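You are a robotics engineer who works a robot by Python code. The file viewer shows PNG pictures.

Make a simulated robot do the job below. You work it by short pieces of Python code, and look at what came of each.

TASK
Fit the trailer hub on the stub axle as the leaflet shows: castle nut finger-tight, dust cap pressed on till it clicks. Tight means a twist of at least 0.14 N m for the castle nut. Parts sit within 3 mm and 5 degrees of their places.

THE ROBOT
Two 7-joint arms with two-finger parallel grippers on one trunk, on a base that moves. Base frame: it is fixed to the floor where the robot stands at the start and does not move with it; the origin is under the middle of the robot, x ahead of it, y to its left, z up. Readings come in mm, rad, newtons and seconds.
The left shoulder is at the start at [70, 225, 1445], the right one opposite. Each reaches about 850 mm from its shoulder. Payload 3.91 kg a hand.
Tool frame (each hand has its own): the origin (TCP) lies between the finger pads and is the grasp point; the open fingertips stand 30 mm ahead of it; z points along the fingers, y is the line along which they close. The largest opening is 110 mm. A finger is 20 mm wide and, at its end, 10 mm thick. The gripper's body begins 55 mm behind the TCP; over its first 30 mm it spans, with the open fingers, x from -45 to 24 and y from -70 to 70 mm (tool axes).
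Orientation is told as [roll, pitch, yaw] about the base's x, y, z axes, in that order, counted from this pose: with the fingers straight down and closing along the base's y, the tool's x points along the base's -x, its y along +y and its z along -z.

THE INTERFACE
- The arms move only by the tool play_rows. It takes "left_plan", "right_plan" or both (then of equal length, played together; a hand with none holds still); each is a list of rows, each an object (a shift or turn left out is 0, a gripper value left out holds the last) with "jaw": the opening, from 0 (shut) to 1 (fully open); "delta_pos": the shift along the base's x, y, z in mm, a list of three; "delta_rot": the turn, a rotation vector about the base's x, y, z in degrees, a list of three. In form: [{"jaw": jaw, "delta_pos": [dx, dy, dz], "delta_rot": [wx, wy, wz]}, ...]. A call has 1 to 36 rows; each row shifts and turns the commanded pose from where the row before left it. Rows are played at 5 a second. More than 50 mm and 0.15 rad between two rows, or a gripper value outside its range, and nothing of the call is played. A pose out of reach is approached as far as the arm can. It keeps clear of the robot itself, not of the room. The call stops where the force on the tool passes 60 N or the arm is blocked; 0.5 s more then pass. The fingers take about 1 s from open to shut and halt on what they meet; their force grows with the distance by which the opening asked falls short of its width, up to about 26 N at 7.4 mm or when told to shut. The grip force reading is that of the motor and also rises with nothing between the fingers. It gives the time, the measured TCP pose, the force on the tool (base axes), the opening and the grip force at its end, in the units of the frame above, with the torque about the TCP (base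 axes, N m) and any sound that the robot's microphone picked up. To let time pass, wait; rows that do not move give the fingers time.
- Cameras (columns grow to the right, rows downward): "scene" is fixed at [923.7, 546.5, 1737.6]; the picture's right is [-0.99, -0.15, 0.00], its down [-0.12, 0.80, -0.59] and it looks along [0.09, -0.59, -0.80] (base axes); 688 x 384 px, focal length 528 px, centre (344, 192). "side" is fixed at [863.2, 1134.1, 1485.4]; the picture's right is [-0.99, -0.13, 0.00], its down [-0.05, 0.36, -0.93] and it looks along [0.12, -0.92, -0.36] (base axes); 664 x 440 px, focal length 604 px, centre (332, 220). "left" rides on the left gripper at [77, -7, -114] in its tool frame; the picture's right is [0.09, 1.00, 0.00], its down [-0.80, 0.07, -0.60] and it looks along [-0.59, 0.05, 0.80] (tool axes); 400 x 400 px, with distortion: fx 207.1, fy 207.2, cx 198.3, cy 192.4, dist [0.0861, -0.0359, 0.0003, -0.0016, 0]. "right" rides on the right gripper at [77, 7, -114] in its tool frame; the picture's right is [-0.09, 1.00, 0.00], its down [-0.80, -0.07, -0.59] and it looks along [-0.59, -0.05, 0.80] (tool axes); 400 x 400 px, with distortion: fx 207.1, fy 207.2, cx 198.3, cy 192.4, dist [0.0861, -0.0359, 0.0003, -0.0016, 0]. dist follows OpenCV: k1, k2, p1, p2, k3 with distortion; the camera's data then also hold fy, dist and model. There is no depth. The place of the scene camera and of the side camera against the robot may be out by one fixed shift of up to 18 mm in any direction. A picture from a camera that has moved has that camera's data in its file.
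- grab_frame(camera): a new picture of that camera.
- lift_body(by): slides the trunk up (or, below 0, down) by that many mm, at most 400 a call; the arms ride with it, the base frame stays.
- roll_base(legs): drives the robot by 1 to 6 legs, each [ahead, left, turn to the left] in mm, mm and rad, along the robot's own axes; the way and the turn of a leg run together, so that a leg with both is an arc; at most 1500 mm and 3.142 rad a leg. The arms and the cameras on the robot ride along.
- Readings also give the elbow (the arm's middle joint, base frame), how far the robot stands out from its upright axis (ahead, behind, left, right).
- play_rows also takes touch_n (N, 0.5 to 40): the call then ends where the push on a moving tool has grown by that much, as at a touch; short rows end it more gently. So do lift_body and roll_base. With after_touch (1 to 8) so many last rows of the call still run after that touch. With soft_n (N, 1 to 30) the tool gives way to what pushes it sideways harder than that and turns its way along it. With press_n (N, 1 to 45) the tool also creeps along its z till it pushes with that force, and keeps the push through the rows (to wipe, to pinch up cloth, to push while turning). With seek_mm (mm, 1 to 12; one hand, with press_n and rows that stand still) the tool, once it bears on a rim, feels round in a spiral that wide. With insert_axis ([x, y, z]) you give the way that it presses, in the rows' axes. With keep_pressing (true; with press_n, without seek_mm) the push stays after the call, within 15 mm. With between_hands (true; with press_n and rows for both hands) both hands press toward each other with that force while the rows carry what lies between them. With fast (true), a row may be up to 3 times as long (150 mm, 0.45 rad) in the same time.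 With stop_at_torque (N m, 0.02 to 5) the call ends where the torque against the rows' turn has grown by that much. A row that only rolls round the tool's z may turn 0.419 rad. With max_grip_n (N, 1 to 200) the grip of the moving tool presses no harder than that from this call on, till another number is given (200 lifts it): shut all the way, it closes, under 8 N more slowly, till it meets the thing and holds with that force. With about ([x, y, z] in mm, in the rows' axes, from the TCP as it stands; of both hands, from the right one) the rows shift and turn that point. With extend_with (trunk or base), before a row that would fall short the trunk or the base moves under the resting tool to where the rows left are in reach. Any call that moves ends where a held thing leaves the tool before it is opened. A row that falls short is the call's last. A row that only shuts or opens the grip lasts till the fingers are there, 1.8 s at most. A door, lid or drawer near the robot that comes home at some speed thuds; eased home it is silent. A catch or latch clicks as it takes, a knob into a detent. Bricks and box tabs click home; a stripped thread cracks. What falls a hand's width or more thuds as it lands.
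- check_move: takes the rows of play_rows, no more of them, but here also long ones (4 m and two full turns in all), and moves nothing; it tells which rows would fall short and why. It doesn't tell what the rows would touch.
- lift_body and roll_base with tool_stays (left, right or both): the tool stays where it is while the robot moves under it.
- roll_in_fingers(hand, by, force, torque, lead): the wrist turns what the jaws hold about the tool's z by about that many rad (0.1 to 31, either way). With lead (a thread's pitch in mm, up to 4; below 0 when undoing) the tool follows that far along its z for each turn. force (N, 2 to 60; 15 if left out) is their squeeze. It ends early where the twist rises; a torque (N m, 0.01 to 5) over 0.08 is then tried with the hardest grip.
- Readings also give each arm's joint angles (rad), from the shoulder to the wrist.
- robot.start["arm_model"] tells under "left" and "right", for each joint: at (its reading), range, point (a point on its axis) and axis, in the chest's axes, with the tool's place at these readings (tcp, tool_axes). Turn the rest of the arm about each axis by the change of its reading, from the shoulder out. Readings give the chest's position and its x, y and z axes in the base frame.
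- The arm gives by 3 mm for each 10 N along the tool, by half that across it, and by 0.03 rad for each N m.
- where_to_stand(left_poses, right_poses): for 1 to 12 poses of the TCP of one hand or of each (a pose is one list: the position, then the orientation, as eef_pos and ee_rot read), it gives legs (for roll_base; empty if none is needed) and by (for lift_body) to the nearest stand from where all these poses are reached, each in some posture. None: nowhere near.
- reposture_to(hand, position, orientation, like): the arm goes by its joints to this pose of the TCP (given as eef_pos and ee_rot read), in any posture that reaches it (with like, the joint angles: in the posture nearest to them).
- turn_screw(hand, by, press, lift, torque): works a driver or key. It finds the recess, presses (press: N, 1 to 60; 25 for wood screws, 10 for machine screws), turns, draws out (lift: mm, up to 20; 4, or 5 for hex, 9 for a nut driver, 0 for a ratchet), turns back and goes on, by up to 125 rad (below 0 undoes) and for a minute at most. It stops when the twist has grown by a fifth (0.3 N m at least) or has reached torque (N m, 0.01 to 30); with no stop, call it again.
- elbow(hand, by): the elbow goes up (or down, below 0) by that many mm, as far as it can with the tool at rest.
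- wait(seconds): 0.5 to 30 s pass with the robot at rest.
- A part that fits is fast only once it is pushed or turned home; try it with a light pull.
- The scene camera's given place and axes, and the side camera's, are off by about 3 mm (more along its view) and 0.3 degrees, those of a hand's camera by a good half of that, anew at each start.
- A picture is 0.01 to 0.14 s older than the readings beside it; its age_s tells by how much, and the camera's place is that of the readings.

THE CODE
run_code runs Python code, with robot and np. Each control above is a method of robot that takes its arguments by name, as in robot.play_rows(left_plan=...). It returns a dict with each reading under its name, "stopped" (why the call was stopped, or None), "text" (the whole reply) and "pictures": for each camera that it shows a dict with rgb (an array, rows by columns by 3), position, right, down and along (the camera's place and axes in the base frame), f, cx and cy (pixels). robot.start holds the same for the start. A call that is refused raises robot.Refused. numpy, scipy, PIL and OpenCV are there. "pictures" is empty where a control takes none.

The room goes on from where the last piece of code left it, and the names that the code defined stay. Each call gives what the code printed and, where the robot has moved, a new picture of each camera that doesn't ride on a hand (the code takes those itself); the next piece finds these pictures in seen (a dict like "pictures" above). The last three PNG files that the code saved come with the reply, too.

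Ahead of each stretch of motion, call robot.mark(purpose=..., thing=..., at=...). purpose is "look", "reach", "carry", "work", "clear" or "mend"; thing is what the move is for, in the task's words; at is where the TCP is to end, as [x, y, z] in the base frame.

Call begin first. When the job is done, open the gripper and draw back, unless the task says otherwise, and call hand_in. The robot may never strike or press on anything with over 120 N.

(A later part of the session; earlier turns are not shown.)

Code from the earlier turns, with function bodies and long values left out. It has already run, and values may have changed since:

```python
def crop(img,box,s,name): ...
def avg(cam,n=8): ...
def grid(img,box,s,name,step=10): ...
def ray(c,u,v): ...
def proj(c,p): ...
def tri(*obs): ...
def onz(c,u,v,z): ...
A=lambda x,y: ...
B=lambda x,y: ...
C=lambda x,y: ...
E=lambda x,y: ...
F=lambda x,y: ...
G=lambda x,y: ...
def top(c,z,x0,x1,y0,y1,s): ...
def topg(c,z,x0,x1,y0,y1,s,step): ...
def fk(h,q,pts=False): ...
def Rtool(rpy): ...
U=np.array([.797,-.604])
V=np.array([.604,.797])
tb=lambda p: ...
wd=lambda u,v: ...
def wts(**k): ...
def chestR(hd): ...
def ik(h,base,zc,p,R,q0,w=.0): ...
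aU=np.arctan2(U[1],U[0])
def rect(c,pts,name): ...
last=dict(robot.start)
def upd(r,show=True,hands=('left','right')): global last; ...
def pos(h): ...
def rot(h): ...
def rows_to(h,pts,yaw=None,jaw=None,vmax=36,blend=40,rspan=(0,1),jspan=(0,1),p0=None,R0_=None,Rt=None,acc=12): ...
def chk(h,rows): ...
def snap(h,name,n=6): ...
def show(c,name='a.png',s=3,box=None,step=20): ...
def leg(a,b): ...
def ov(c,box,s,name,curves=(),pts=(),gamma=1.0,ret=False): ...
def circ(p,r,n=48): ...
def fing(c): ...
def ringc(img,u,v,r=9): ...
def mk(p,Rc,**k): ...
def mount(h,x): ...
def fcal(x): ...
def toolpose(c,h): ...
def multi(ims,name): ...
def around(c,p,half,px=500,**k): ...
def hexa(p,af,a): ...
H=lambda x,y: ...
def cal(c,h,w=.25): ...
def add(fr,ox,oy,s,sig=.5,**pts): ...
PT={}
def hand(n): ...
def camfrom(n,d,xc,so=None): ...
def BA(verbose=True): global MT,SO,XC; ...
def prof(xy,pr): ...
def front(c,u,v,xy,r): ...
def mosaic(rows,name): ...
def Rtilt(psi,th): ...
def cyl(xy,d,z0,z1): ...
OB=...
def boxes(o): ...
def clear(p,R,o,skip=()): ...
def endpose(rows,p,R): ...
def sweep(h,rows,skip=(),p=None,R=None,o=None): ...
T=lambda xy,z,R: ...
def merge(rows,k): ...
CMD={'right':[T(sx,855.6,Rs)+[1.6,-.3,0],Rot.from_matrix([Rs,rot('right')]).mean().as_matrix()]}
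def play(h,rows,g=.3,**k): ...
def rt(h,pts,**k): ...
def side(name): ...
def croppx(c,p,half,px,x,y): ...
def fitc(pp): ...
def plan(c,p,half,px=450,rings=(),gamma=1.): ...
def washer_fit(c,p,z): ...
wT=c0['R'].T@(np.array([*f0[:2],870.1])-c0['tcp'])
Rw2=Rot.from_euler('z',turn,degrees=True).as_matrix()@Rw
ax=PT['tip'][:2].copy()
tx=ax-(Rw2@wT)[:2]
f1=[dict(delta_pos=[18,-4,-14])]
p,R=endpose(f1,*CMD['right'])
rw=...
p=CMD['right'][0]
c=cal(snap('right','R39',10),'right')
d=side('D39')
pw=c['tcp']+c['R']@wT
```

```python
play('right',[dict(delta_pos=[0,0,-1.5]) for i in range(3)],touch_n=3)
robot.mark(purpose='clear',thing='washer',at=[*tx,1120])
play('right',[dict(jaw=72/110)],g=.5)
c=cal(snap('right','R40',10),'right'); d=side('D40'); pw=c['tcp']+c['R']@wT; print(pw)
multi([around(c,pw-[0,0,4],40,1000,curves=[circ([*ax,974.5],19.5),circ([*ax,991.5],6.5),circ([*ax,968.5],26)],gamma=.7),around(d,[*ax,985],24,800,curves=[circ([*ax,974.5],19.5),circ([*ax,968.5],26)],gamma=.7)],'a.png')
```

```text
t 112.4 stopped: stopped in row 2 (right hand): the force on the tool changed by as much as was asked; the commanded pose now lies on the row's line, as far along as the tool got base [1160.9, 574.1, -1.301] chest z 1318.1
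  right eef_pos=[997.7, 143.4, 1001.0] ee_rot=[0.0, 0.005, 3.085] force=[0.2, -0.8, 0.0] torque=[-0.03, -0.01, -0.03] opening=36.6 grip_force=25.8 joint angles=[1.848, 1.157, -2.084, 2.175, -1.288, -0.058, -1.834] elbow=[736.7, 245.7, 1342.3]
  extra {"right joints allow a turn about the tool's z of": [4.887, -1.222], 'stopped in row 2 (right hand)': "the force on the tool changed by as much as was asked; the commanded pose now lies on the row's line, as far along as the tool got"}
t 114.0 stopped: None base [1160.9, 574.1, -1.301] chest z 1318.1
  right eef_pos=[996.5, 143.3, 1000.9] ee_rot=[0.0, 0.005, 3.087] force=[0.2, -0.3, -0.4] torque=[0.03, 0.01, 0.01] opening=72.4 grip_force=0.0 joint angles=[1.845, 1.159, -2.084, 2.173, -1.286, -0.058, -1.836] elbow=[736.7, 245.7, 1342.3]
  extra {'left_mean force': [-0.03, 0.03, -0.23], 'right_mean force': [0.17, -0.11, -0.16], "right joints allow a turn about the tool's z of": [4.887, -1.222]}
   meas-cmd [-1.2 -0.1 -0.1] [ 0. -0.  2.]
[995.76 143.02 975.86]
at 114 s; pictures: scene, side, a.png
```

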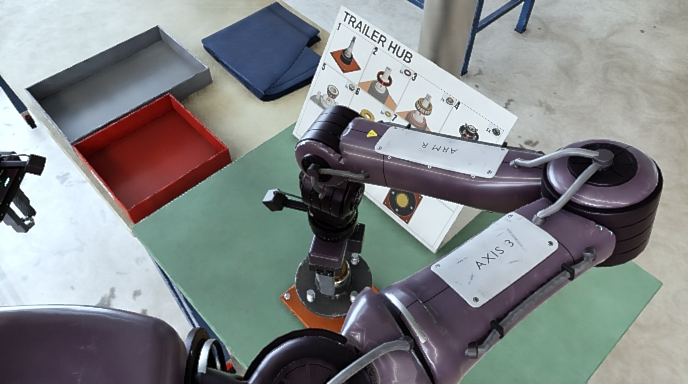

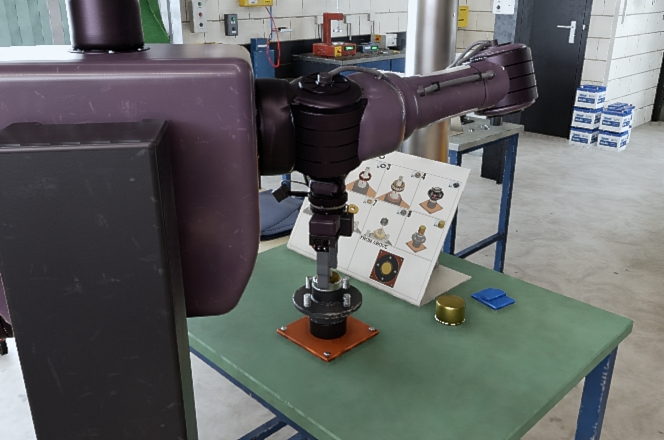

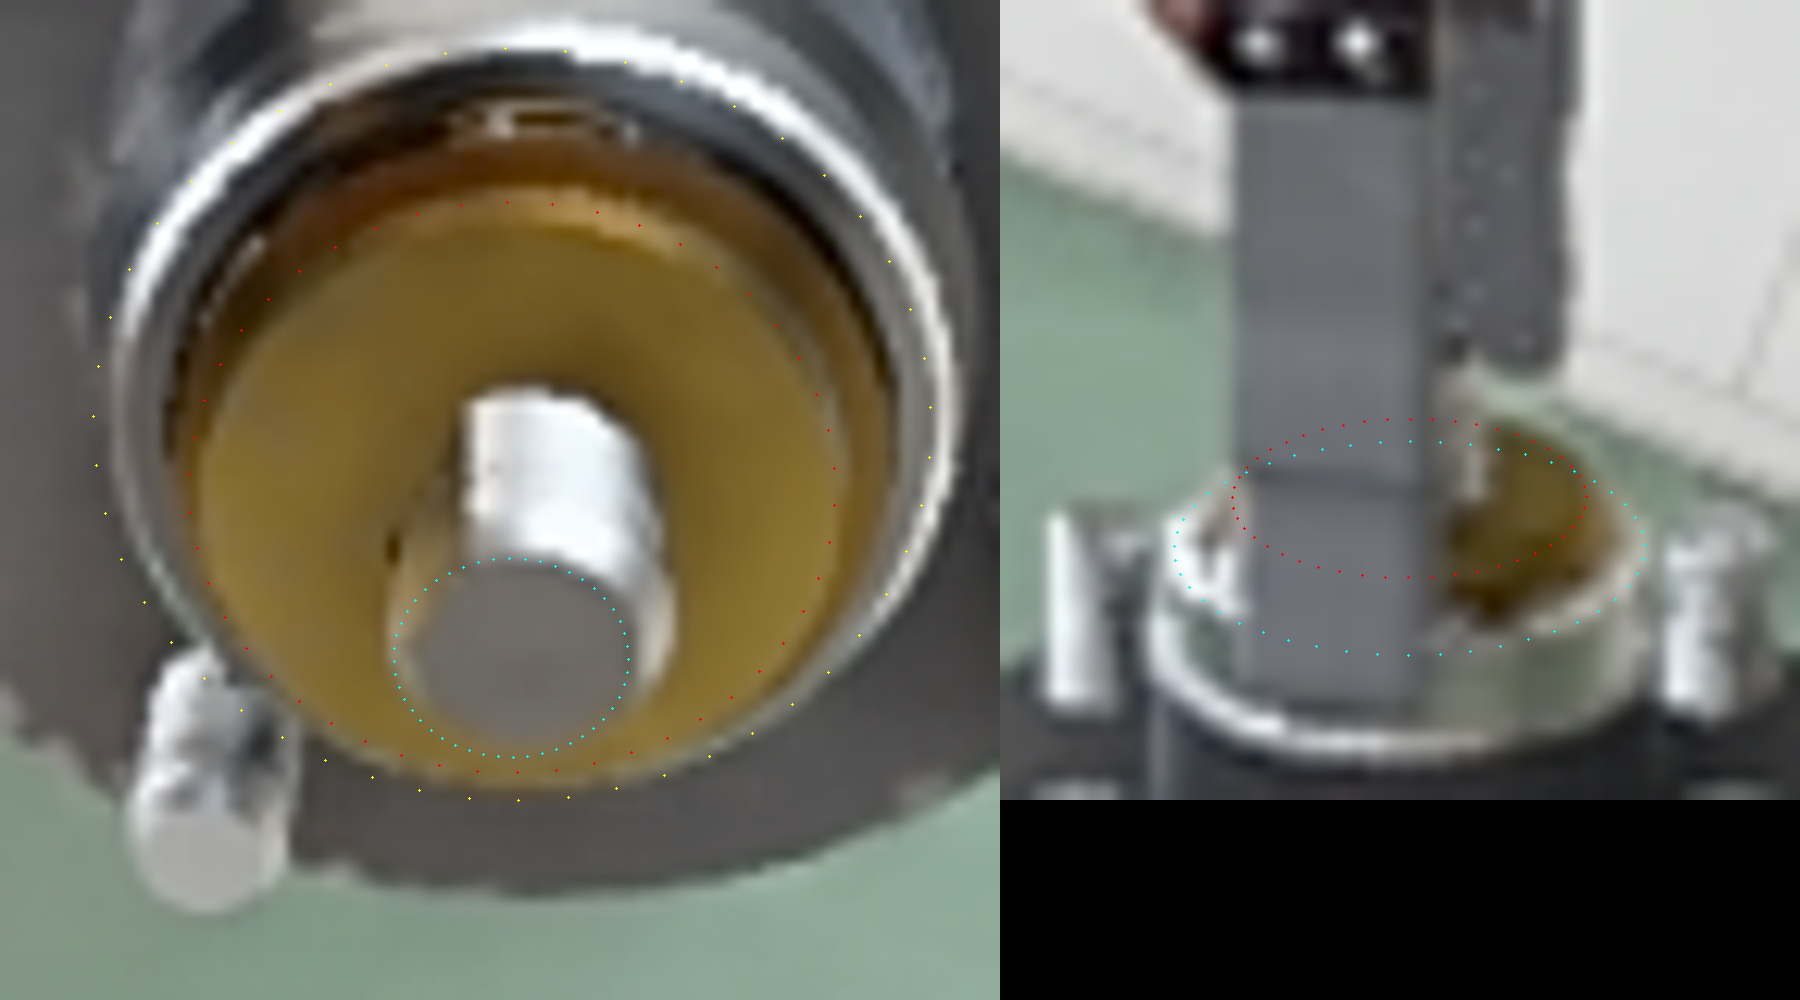

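```python
add('R36',60,0,4,cap=(871,378),bR=(273,404))
BA(('R36',)); cx_=PT['cap'][:2].copy(); print(PT['cap'])
robot.mark(purpose='clear',thing='washer',at=[*tx,1051])
upd(robot.lift_body(by=50)); CMD['right']=[pos('right'),rot('right')]
Rc=Rtilt(180,0)
rw=rt('right',[[*wd(345,400),1045],[*cx_,985],[*cx_,932]],Rt=Rc,blend=[40,45],rspan=(0,.8),vmax=30,acc=10)
sweep('right',rw+[dict(delta_pos=[0,0,-40])]); r=chk('right',rw+[dict(delta_pos=[0,0,-40])])
```

```text
mount [ 1.32 -0.89 -2.38] [-0.81 -0.43  1.18] [0.87 1.07 2.75] [-1.   -2.23 -1.47] stands [[-0.7, 1.3, 1.3], [0.5, -1.2, -2.4], [-0.3, -0.0, -2.8], [0.0, -0.0, -0.0]]
R36 [-0.29  1.19 -0.03] [0.52 0.15 0.09] rms 0.16 max 0.24 bR
[763.73  53.07 888.06]
t 115.2 stopped: None base [1160.9, 574.1, -1.301] chest z 1368.5
  left eef_pos=[1548.7, 122.0, 1023.9] ee_rot=[-0.003, -0.002, 0.116] force=[-0.3, 0.4, -0.9] torque=[0.01, 0.0, 0.0] opening=23.2 grip_force=25.7 joint angles=[0.367, 0.005, 0.091, 1.604, -0.068, -1.963, 1.393] elbow=[1432.8, 446.5, 1096.4]
  right eef_pos=[996.5, 141.5, 1049.9] ee_rot=[-0.001, 0.005, 3.085] force=[0.2, -0.6, 0.1] torque=[-0.03, -0.02, 0.01] opening=72.4 grip_force=0.1 joint angles=[1.847, 1.157, -2.089, 2.171, -1.285, -0.058, -1.838] elbow=[739.0, 244.6, 1394.2]
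{'axle': (33, 'fing-', 1), 'hub': (49, 'fing-', 2), 'cap': (2, 'fing-', 13), 'leaflet': (10, 'wrist', 13)}
14 rows: every row is in reach
at 115 s; pictures: scene, side
```

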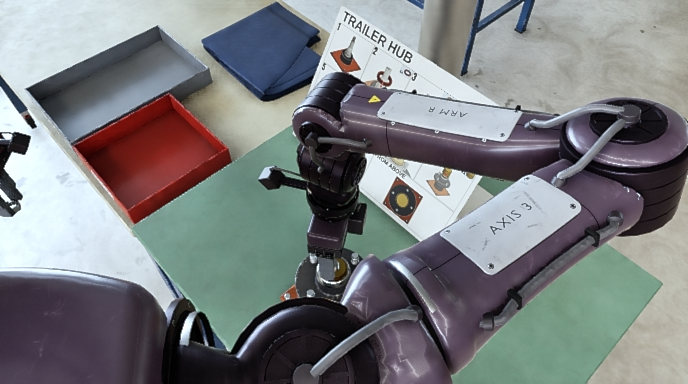

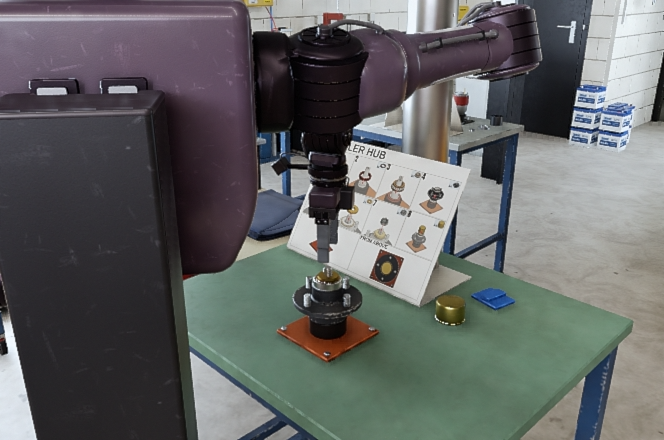

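```python
robot.mark(purpose='reach',thing='dust cap',at=[*cx_,894])
rw[0]['jaw']=78/110
play('right',rw)
c=cal(snap('right','R41'),'right'); d=side('D41')
multi([around(c,PT['cap']-[0,0,10],60,1000,curves=prof(cx_,[(886,56),(853,59)]),gamma=.8),around(d,[*ax,985],24,800,curves=[circ([*ax,975.5],19.5),circ([*ax,968.5],26)],gamma=.7)],'a.png')
```

```text
t 118.3 stopped: None base [1160.9, 574.1, -1.301] chest z 1368.2
  right eef_pos=[765.6, 52.5, 933.4] ee_rot=[0.0, -0.003, 2.492] force=[0.0, 0.0, -0.2] torque=[-0.02, -0.05, 0.01] opening=78.2 grip_force=0.0 joint angles=[1.553, 1.347, -2.145, 1.459, -0.981, 0.056, -2.091] elbow=[703.5, 289.1, 1358.4]
  extra {"right joints allow a turn about the tool's z of": [5.061, -0.873]}
   meas-cmd [ 1.87 -0.57  1.4 ] [ 1.81  2.39 -1.09]
at 118 s; pictures: scene, side, a.png
```

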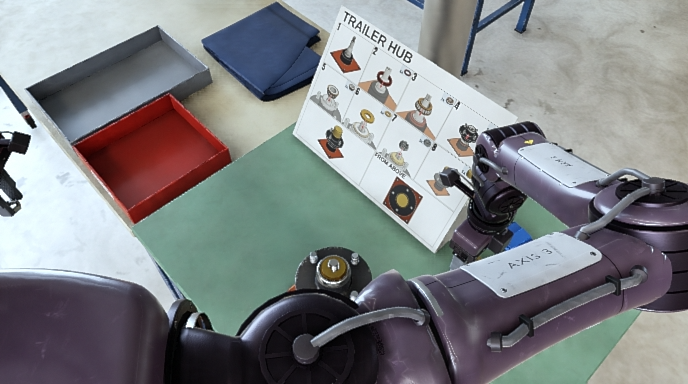

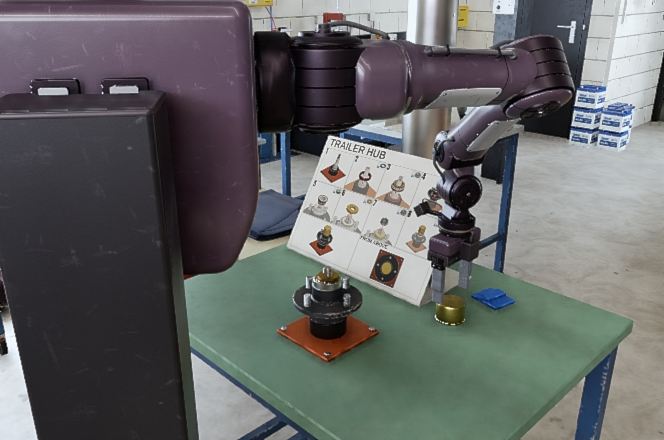

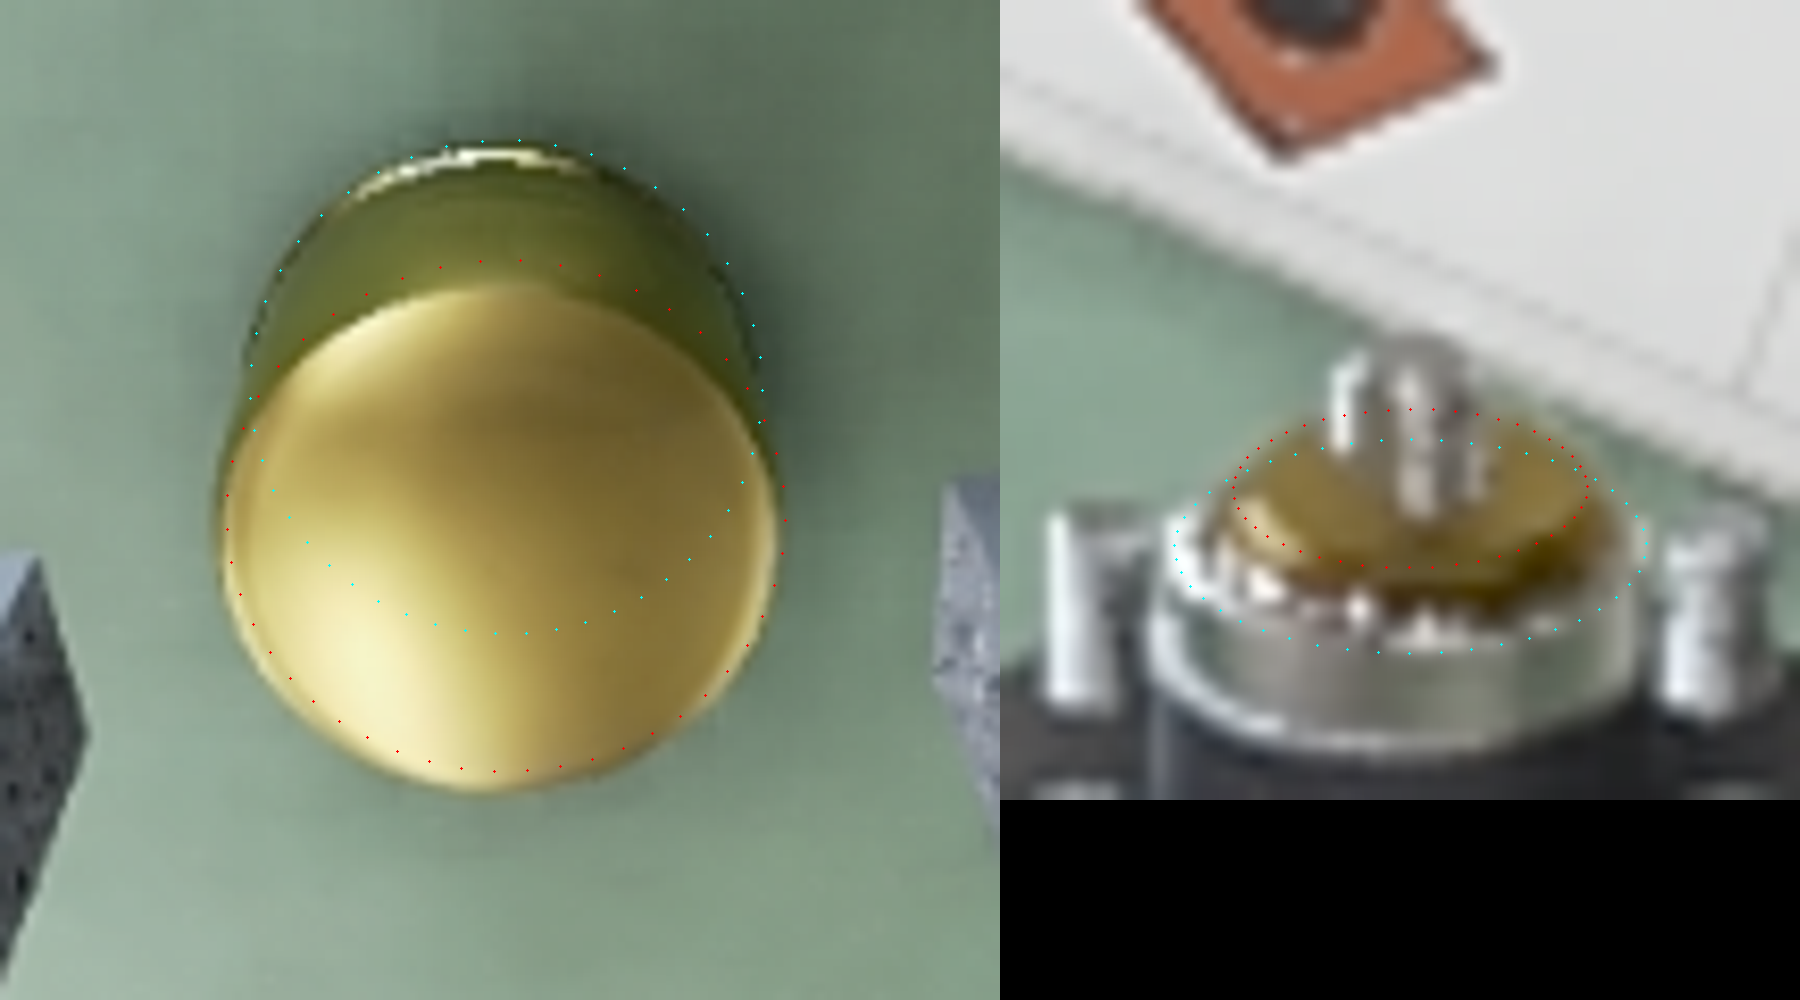

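```python
f=fitc([onz(c,*croppx(c,PT['cap']-[0,0,10],60,1000,x,y),889.5) for x,y in((221,540),(778,532),(505,283),(497,793))]); print(f,c['tcp'])
p=CMD['right'][0]; dxy=f[:2]-c['tcp'][:2]
play('right',rt('right',[p+[*dxy,-12],p+[*dxy,890-c['tcp'][2]]],vmax=14,acc=7,blend=8))
play('right',[dict(jaw=0)])
c0=cal(snap('right','R42'),'right'); print(c0['tcp']); t=c0['tcp']
around(c0,t-[0,0,15],60,900,curves=prof(t,[(889.5,55),(853,59)]),gamma=.8).save('a.png')
base=np.array(last['robot x, y, heading']); ql=np.array(last['left_joint angles']); qr=np.array(last['right_joint angles'])
for du,dv,th in((0,0,-80),(-25,15,-80),(0,25,-85),(0,40,-80)):
    b=[*(base[:2]+du*U+dv*V),aU+np.radians(th)]; print(du,dv,th)
    for z in (1005,1050):
        q,e,m,el=ik('left',b,1440,[*ax,z],Rtilt(th+70,0),ql); print('  L',q,round(e,1),round(m,2),tb(el).round(),el[2].round())
    q0=qr.copy(); q0[6]=-1
    q,e,m,el=ik('right',b,1440,[*ax,1000],Rtilt(135,0),q0); print('  R',q,round(e,1),round(m,2),tb(el).round(),el[2].round())
```

```text
[763.68  53.96  27.68] [765.62  52.41 933.38]
t 119.7 stopped: None base [1160.9, 574.1, -1.301] chest z 1368.2
  right eef_pos=[759.7, 55.9, 890.6] ee_rot=[0.0, -0.003, 2.492] force=[0.5, 0.4, -0.2] torque=[-0.03, -0.01, 0.04] opening=78.2 grip_force=0.0 joint angles=[1.428, 1.271, -2.166, 1.367, -0.841, 0.091, -2.077] elbow=[719.7, 271.4, 1339.6]
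  extra {"right joints allow a turn about the tool's z of": [5.236, -1.047]}
   meas-cmd [-2.65  1.44  1.56] [ 1.27  1.67 -0.76]
t 120.9 stopped: None base [1160.9, 574.1, -1.301] chest z 1368.2
  right eef_pos=[759.7, 55.8, 890.1] ee_rot=[0.0, -0.004, 2.493] force=[-0.8, -0.7, 1.0] torque=[-0.04, 0.0, 0.01] opening=58.0 grip_force=25.6 joint angles=[1.426, 1.265, -2.164, 1.363, -0.845, 0.091, -2.073] elbow=[718.4, 272.3, 1341.8]
  extra {'left_mean force': [0.0, 0.08, -0.35], 'right_mean force': [0.15, -0.35, 0.49], "right joints allow a turn about the tool's z of": [5.236, -1.047]}
   meas-cmd [-1.85  0.91  0.59] [1.49 1.97 0.47]
[759.96  55.54 889.79]
0 0 -80
  L [ 0.18 -0.03 -0.53  1.58  0.37 -1.76  1.38] 0.1 0.24 [493. 807.] 1149.0
  L [ 0.21 -0.01 -0.53  1.68  0.32 -1.89  1.44] 0.2 0.12 [498. 798.] 1151.0
  R [ 1.47 -0.08 -2.08  1.21 -1.06  0.08 -0.85] 0.1 0.32 [148. 519.] 1402.0
-25 15 -80
  L [ 0.21 -0.03 -0.47  1.54  0.38 -1.76  1.31] 0.1 0.25 [470. 813.] 1151.0
  L [ 0.24 -0.01 -0.47  1.64  0.32 -1.88  1.37] 0.2 0.13 [476. 804.] 1154.0
  R [ 1.44 -0.18 -2.08  1.03 -1.08  0.13 -0.91] 0.2 0.22 [150. 546.] 1394.0
0 25 -85
  L [ 0.19 -0.01 -0.43  1.56  0.37 -1.76  1.28] 0.1 0.25 [490. 808.] 1150.0
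  L [ 0.22 -0.   -0.43  1.66  0.3  -1.88  1.35] 0.2 0.12 [494. 800.] 1152.0
  R [ 1.43 -0.23 -2.08  0.96 -1.09  0.15 -1.  ] 0.2 0.17 [158. 571.] 1390.0
0 40 -80
  L [ 0.29 -0.09 -0.49  1.41  0.38 -1.73  1.34] 0.1 0.28 [480. 811.] 1161.0
  L [ 0.33 -0.07 -0.51  1.51  0.39 -1.85  1.36] 0.1 0.15 [489. 802.] 1164.0
  R [ 1.45 -0.12 -2.09  1.03 -1.07  0.15 -0.97] 0.1 0.29 [158. 563.] 1396.0
at 121 s; pictures: scene, side, a.png
```

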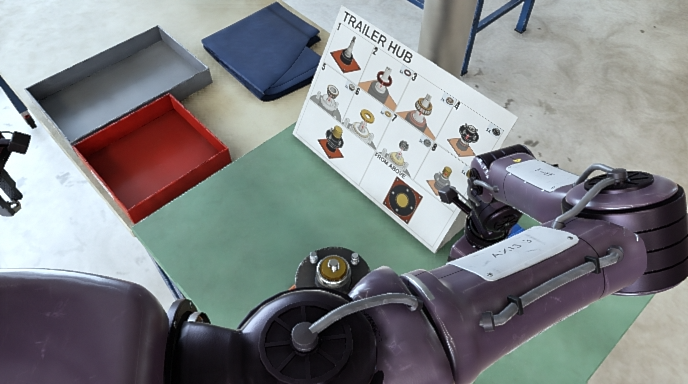

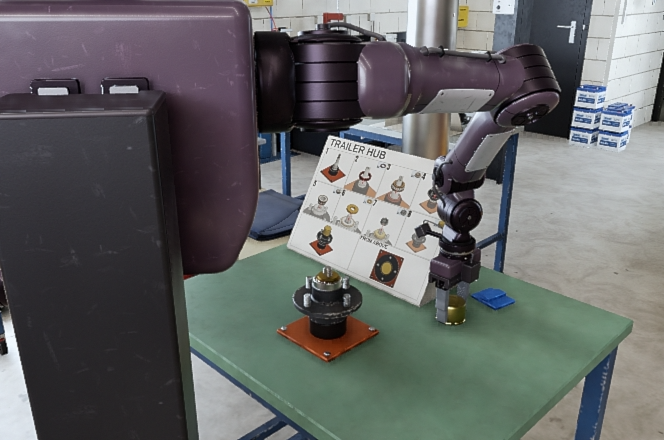

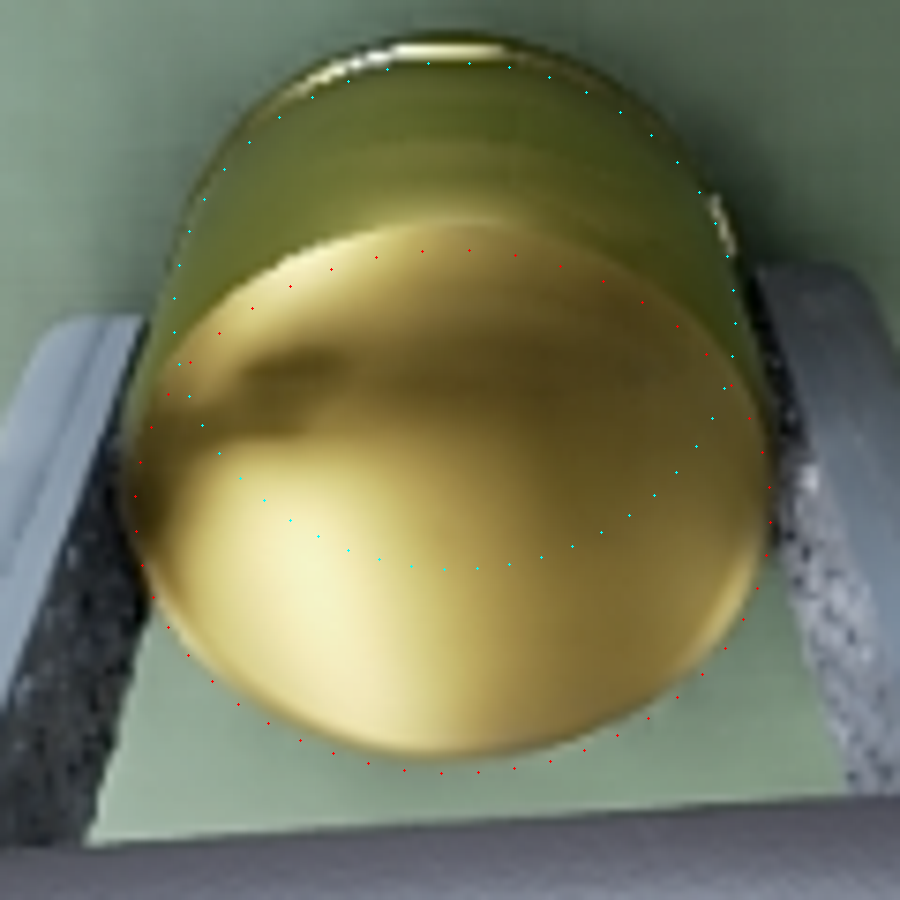

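```python
fc=fitc([onz(c0,*croppx(c0,t-[0,0,15],60,900,x,y),889.5) for x,y in((131,500),(770,490),(452,220),(447,760))]); capT=c0['R'].T@(np.array([*fc[:2],852.7])-t); print(capT)
OB.pop('cap')
robot.mark(purpose='carry',thing='dust cap',at=(pos('right')+[0,0,72]).tolist())
upd(robot.lift_body(by=72),hands=('right',))
b=[*(base[:2]+18*V),aU+np.radians(-80)]
robot.mark(purpose='carry',thing='castle nut',at=[*ax,1025])
upd(robot.roll_base(legs=[leg(last['robot x, y, heading'],b)]))
for h in('left','right'): CMD[h]=[pos(h),rot(h)]
print(tb(pos('left')),tb(pos('right')),np.degrees(last['left_ee_rot'][2]-aU))
c=cal(snap('left','L43'),'left'); ov(c,(0,0,400,260),3,'a.png',prof(ax,[(975.5,39),(931.5,130)]),pts=[PT[k] for k in('bB','bR','bL','bF','tip')])
```

```text
[ 2.25 -0.04 37.08]
t 122.3 stopped: None base [1160.9, 574.1, -1.301] chest z 1439.6
  right eef_pos=[762.0, 56.2, 959.4] ee_rot=[0.002, -0.007, 2.492] force=[-0.2, 0.6, -1.2] torque=[-0.02, 0.02, 0.05] opening=58.0 grip_force=26.0 joint angles=[1.414, 1.269, -2.145, 1.363, -0.852, 0.086, -2.079] elbow=[715.7, 271.2, 1415.2]
t 124.8 stopped: None base [1170.9, 588.1, -2.034] chest z 1440.7
  left eef_pos=[1158.4, -9.5, 1096.8] ee_rot=[-0.003, 0.0, -0.615] force=[1.0, -0.7, 0.1] torque=[-0.01, 0.01, 0.02] opening=23.2 grip_force=26.0 joint angles=[0.37, 0.003, 0.096, 1.602, -0.077, -1.965, 1.396] elbow=[1286.1, 312.9, 1164.9]
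  right eef_pos=[526.9, 468.6, 961.4] ee_rot=[0.0, -0.007, 1.761] force=[0.8, 0.0, -0.6] torque=[-0.02, 0.01, -0.03] opening=58.0 grip_force=25.7 joint angles=[1.415, 1.269, -2.145, 1.363, -0.853, 0.086, -2.079] elbow=[639.7, 659.0, 1414.3]
[615.64 438.33] [-176.43  437.95] 1.9194697555754654
at 125 s; pictures: scene, side, a.png
```

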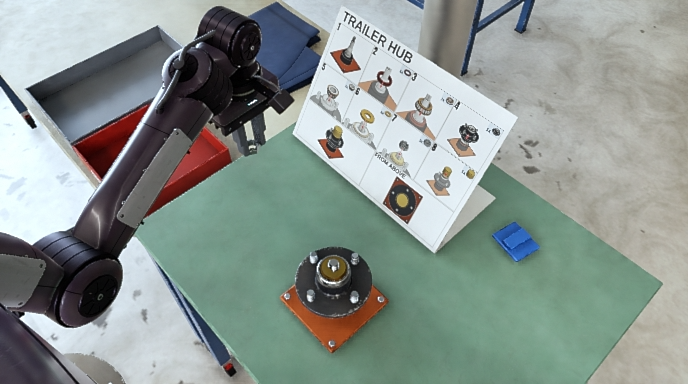

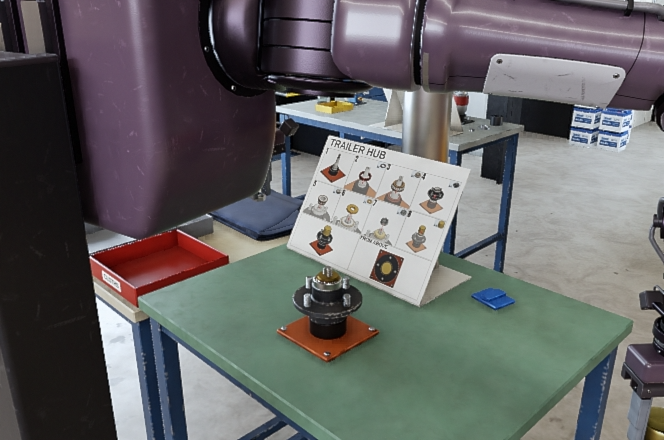

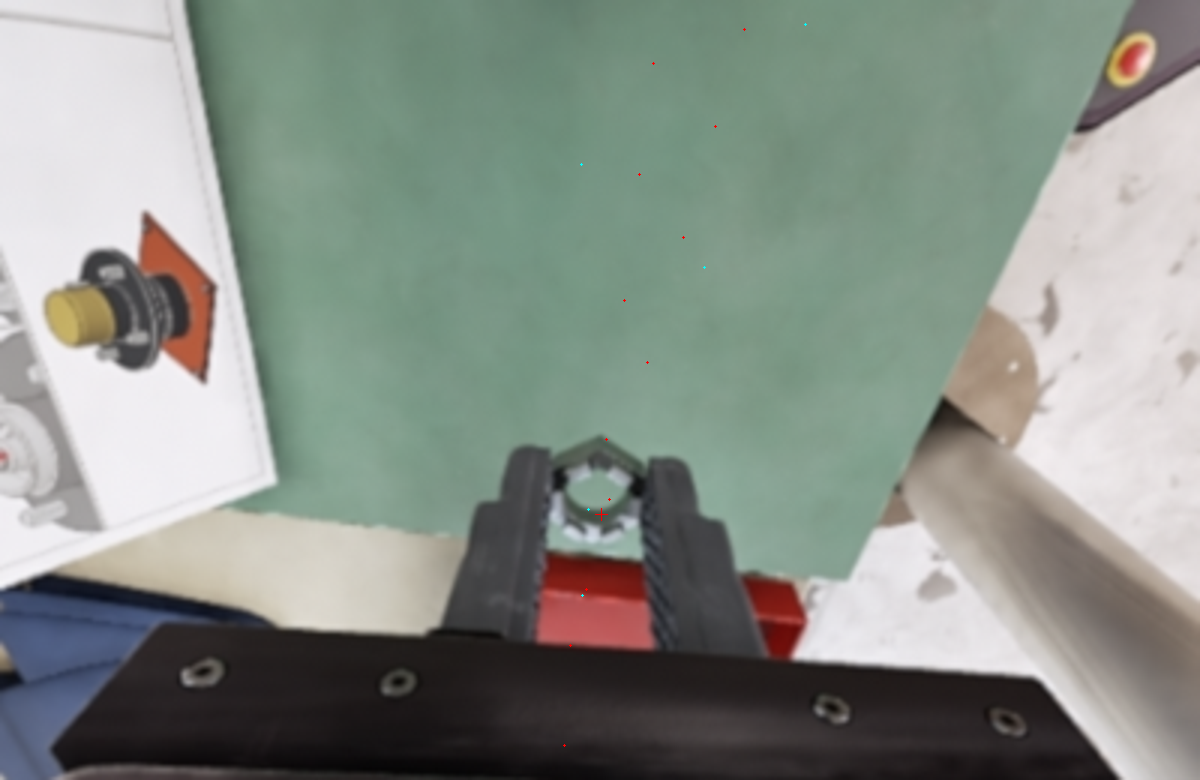

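```python
Rn=Rtilt(62,0)
rw=rt('left',[[*ax,1062],[*ax,1032]],Rt=Rn,blend=[25],rspan=(0,.9),vmax=28,acc=9)
sweep('left',rw); r=chk('left',rw+[dict(delta_pos=[0,0,-15])]+[dict(delta_rot=[0,0,-30]) for i in range(10)])
if 'every row is in reach' in r['text']:
    play('left',rw)
    c=cal(snap('left','L44',10),'left'); d=side('D44'); t=c['tcp']; print(t); yw=last['left_ee_rot'][2]
    multi([around(c,t-[0,0,38],45,1000,curves=[hexa(t+c['R']@[0,0,24],24,yw+np.pi/6),circ([*t[:2],991.5],6.5),circ([*t[:2],968.5],26),circ([*t[:2],975.5],19.5)],gamma=.7),around(d,[*ax,995],24,800,curves=[fing(c),circ([*ax,968.5],26)],gamma=.7)],'a.png')
    ov(c,(60,0,340,240),4,'b.png',prof(ax,[(931.5,130)]),pts=[PT[k] for k in('bB','bR','bL','bF')])
```

```text
{'axle': (10, 'fing+', 11), 'hub': (33, 'fing+', 11)}
23 rows: left hand would fall short: row 19, 20, 21, 22, 23 (row 19: the arm would meet the robot's body; short by 0.0 mm and 0.489 rad; another posture of the arm reaches the last pose; with extend_with the robot looks for a place from which the rows are in reach)
at 125 s; pictures: scene, side
```

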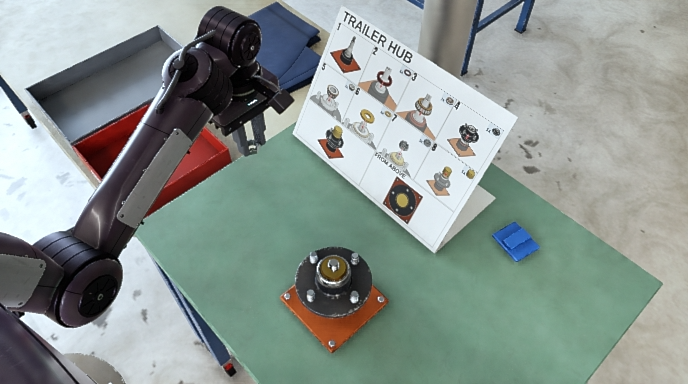

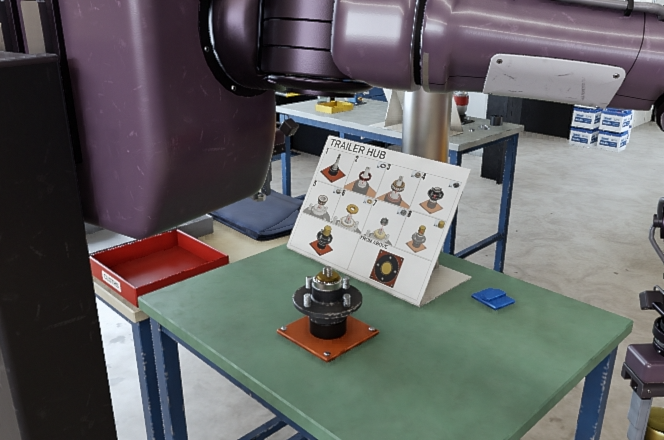

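```python
play('left',rw)
c=cal(snap('left','L44',10),'left'); d=side('D44'); t=c['tcp']; print(t); yw=last['left_ee_rot'][2]
multi([around(c,t-[0,0,38],45,1000,curves=[hexa(t+c['R']@[0,0,24],24,yw+np.pi/6),circ([*t[:2],991.5],6.5),circ([*t[:2],968.5],26),circ([*t[:2],975.5],19.5)],gamma=.7),around(d,[*ax,995],24,800,curves=[fing(c),circ([*ax,968.5],26)],gamma=.7)],'a.png')
ov(c,(60,0,340,240),4,'b.png',prof(ax,[(931.5,130)]),pts=[PT[k] for k in('bB','bR','bL','bF')])
```

```text
t 128.1 stopped: None base [1170.9, 588.1, -2.034] chest z 1440.1
  left eef_pos=[999.3, 141.7, 1032.7] ee_rot=[-0.003, 0.0, 0.434] force=[0.5, 0.7, -0.2] torque=[-0.01, 0.0, 0.0] opening=23.2 grip_force=25.8 joint angles=[0.26, -0.017, -0.569, 1.588, 0.471, -1.84, 2.566] elbow=[1284.2, 346.0, 1153.4]
  extra {"left joints allow a turn about the tool's z of": [1.745, -1.047]}
   meas-cmd [ 1.98 -0.93  0.7 ] [-2.72 -1.26  0.4 ]
[ 999.35  141.97 1032.83]
at 128 s; pictures: scene, side, a.png, b.png
```

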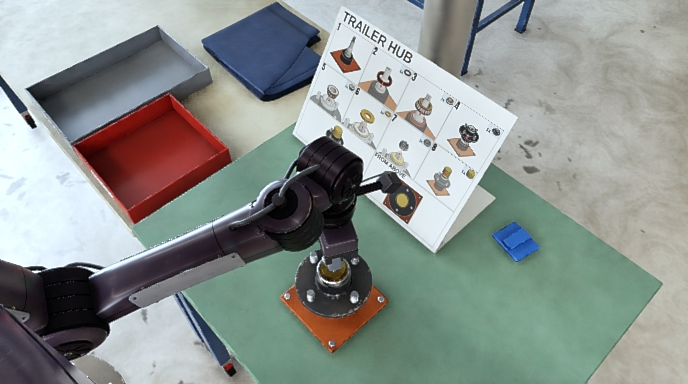

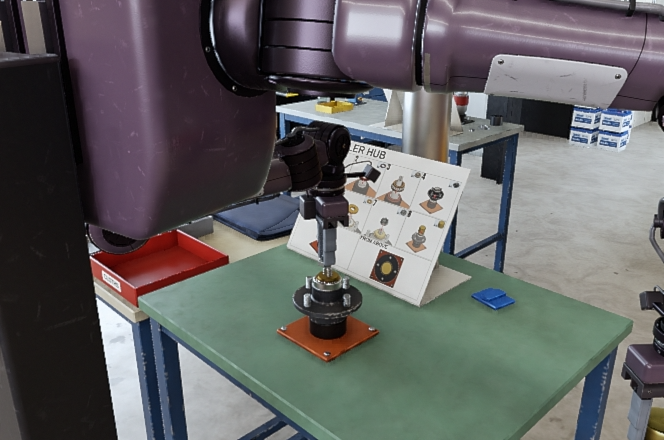

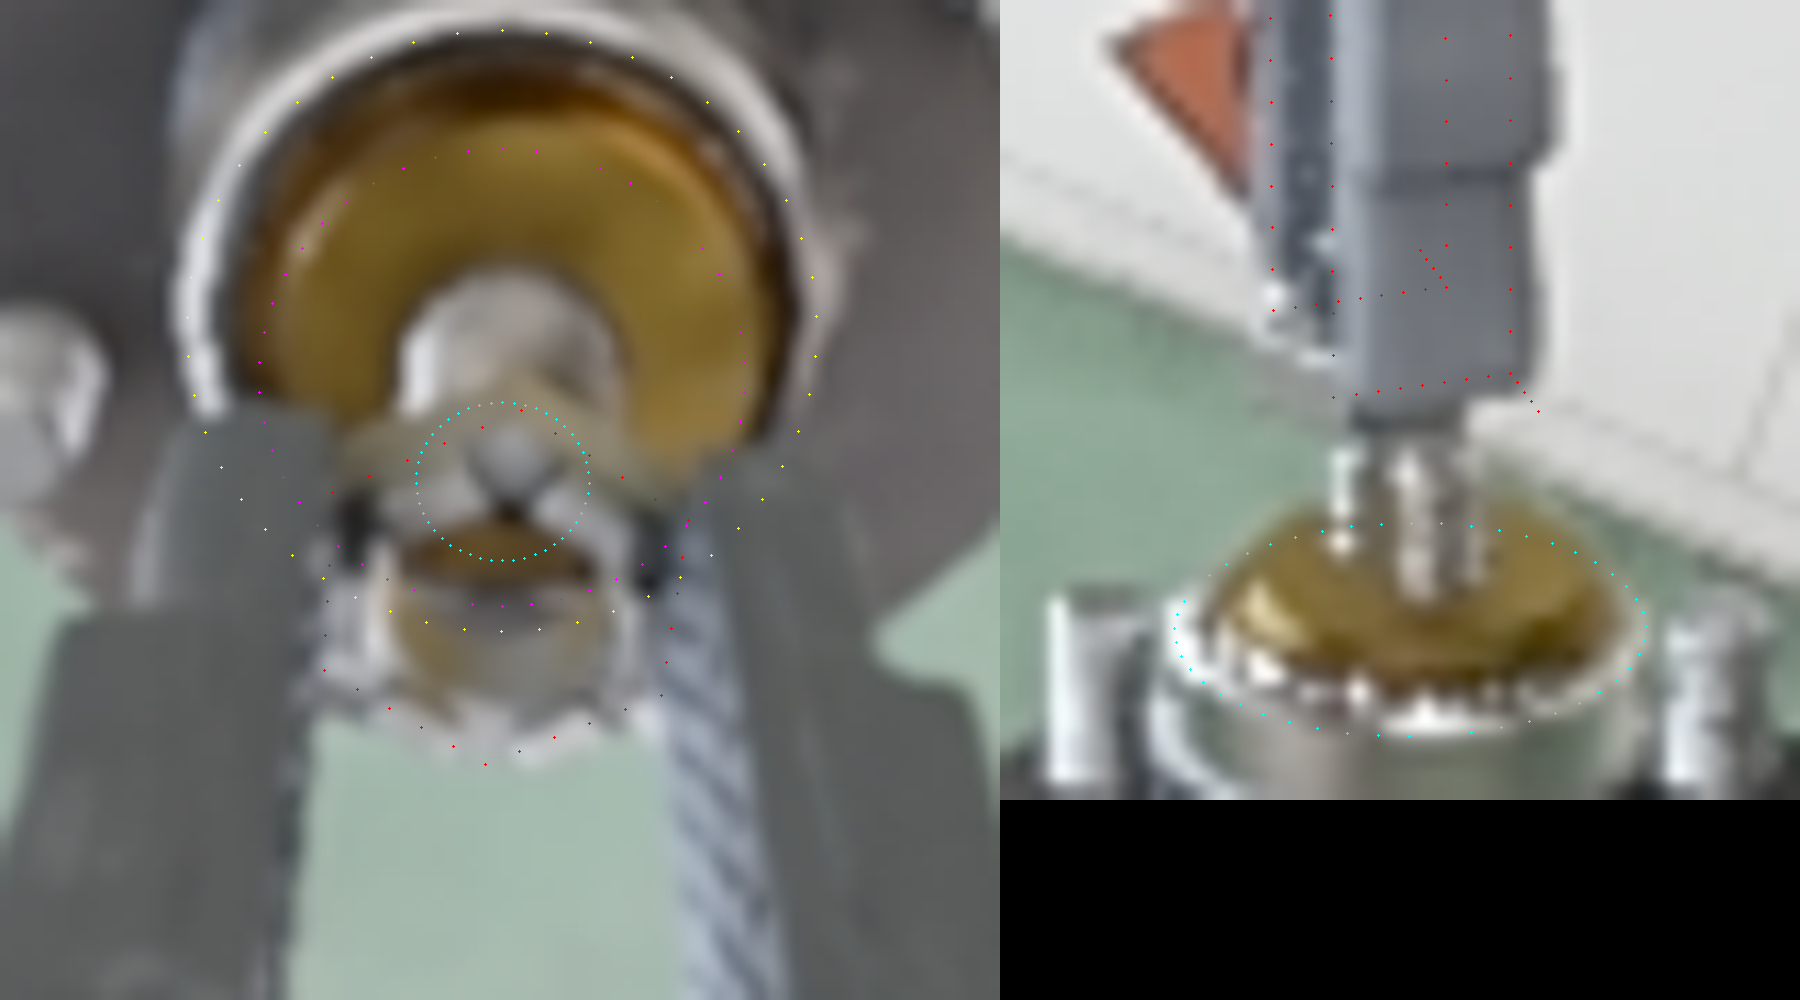

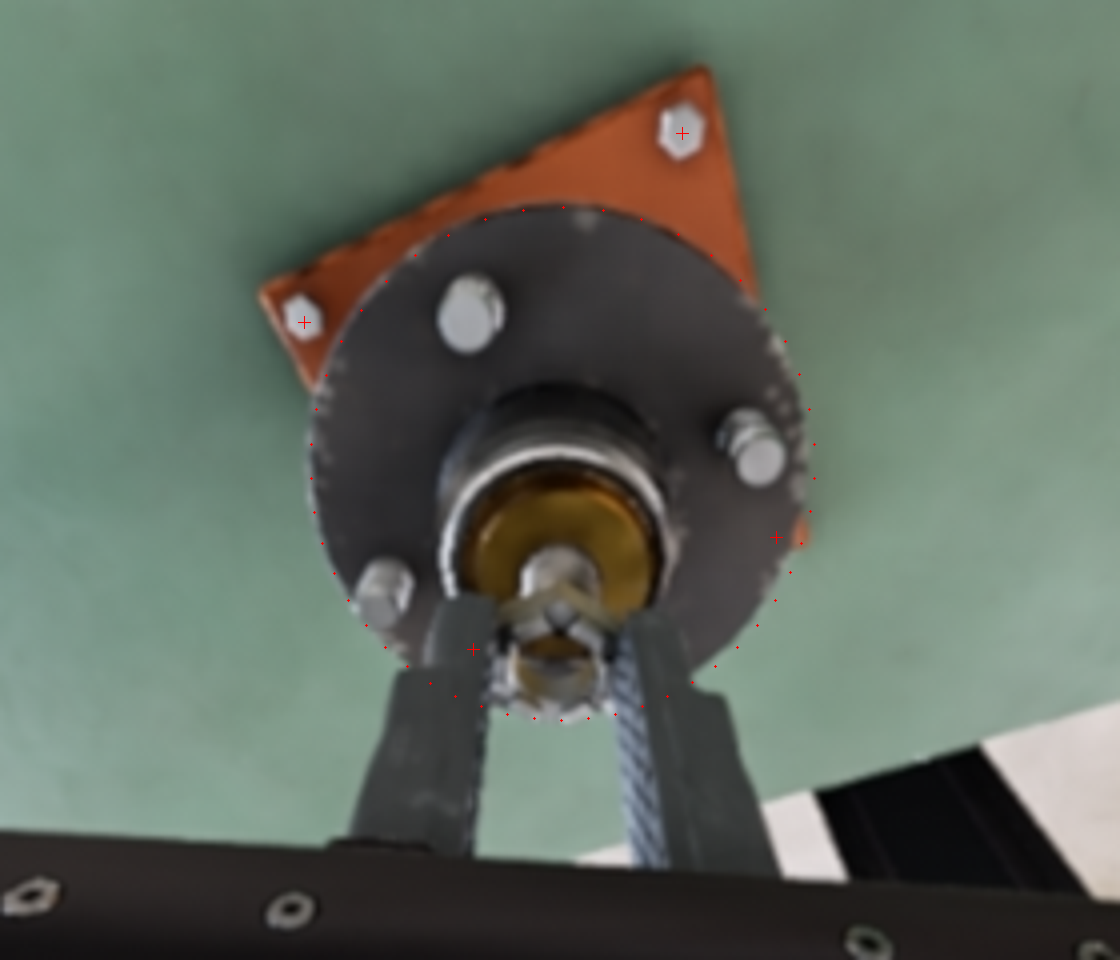

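```python
p=CMD['left'][0]
play('left',rt('left',[p+[-2.2,0,-3],p+[-2.2,0,-22]],Rt=Rn,vmax=2,acc=3,blend=2),touch_n=3)
def lookn(n):
    global c,d,t
    c=cal(snap('left','L%d'%n,8),'left'); d=side('D%d'%n); t=c['tcp']; print(t); yw=last['left_ee_rot'][2]
    multi([around(c,t-[0,0,32],45,1000,curves=[hexa(t+c['R']@[0,0,24],24,yw+np.pi/6),circ([*t[:2],991.5],6.5),circ([*t[:2],968.5],26),circ([*t[:2],975.5],19.5)],gamma=.7),around(d,[*ax,990],24,800,curves=[circ([*ax,975.5],19.5),circ([*ax,991.5],6.5)],gamma=.7)],'a.png')
lookn(45)
```

```text
t 129.8 stopped: stopped in row 6 (left hand): the force on the tool changed by as much as was asked; the commanded pose now lies on the row's line, as far along as the tool got base [1170.9, 588.1, -2.034] chest z 1440.0
  left eef_pos=[995.3, 142.5, 1027.7] ee_rot=[-0.003, 0.0, 0.434] force=[0.3, 0.5, -0.4] torque=[-0.01, -0.04, 0.03] opening=23.2 grip_force=25.4 joint angles=[0.26, -0.026, -0.571, 1.566, 0.475, -1.822, 2.564] elbow=[1284.1, 352.3, 1154.6]
  extra {"left joints allow a turn about the tool's z of": [1.92, -1.047], 'stopped in row 6 (left hand)': "the force on the tool changed by as much as was asked; the commanded pose now lies on the row's line, as far along as the tool got"}
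[ 995.17  142.89 1027.4 ]
at 130 s; pictures: scene, side, a.png
```

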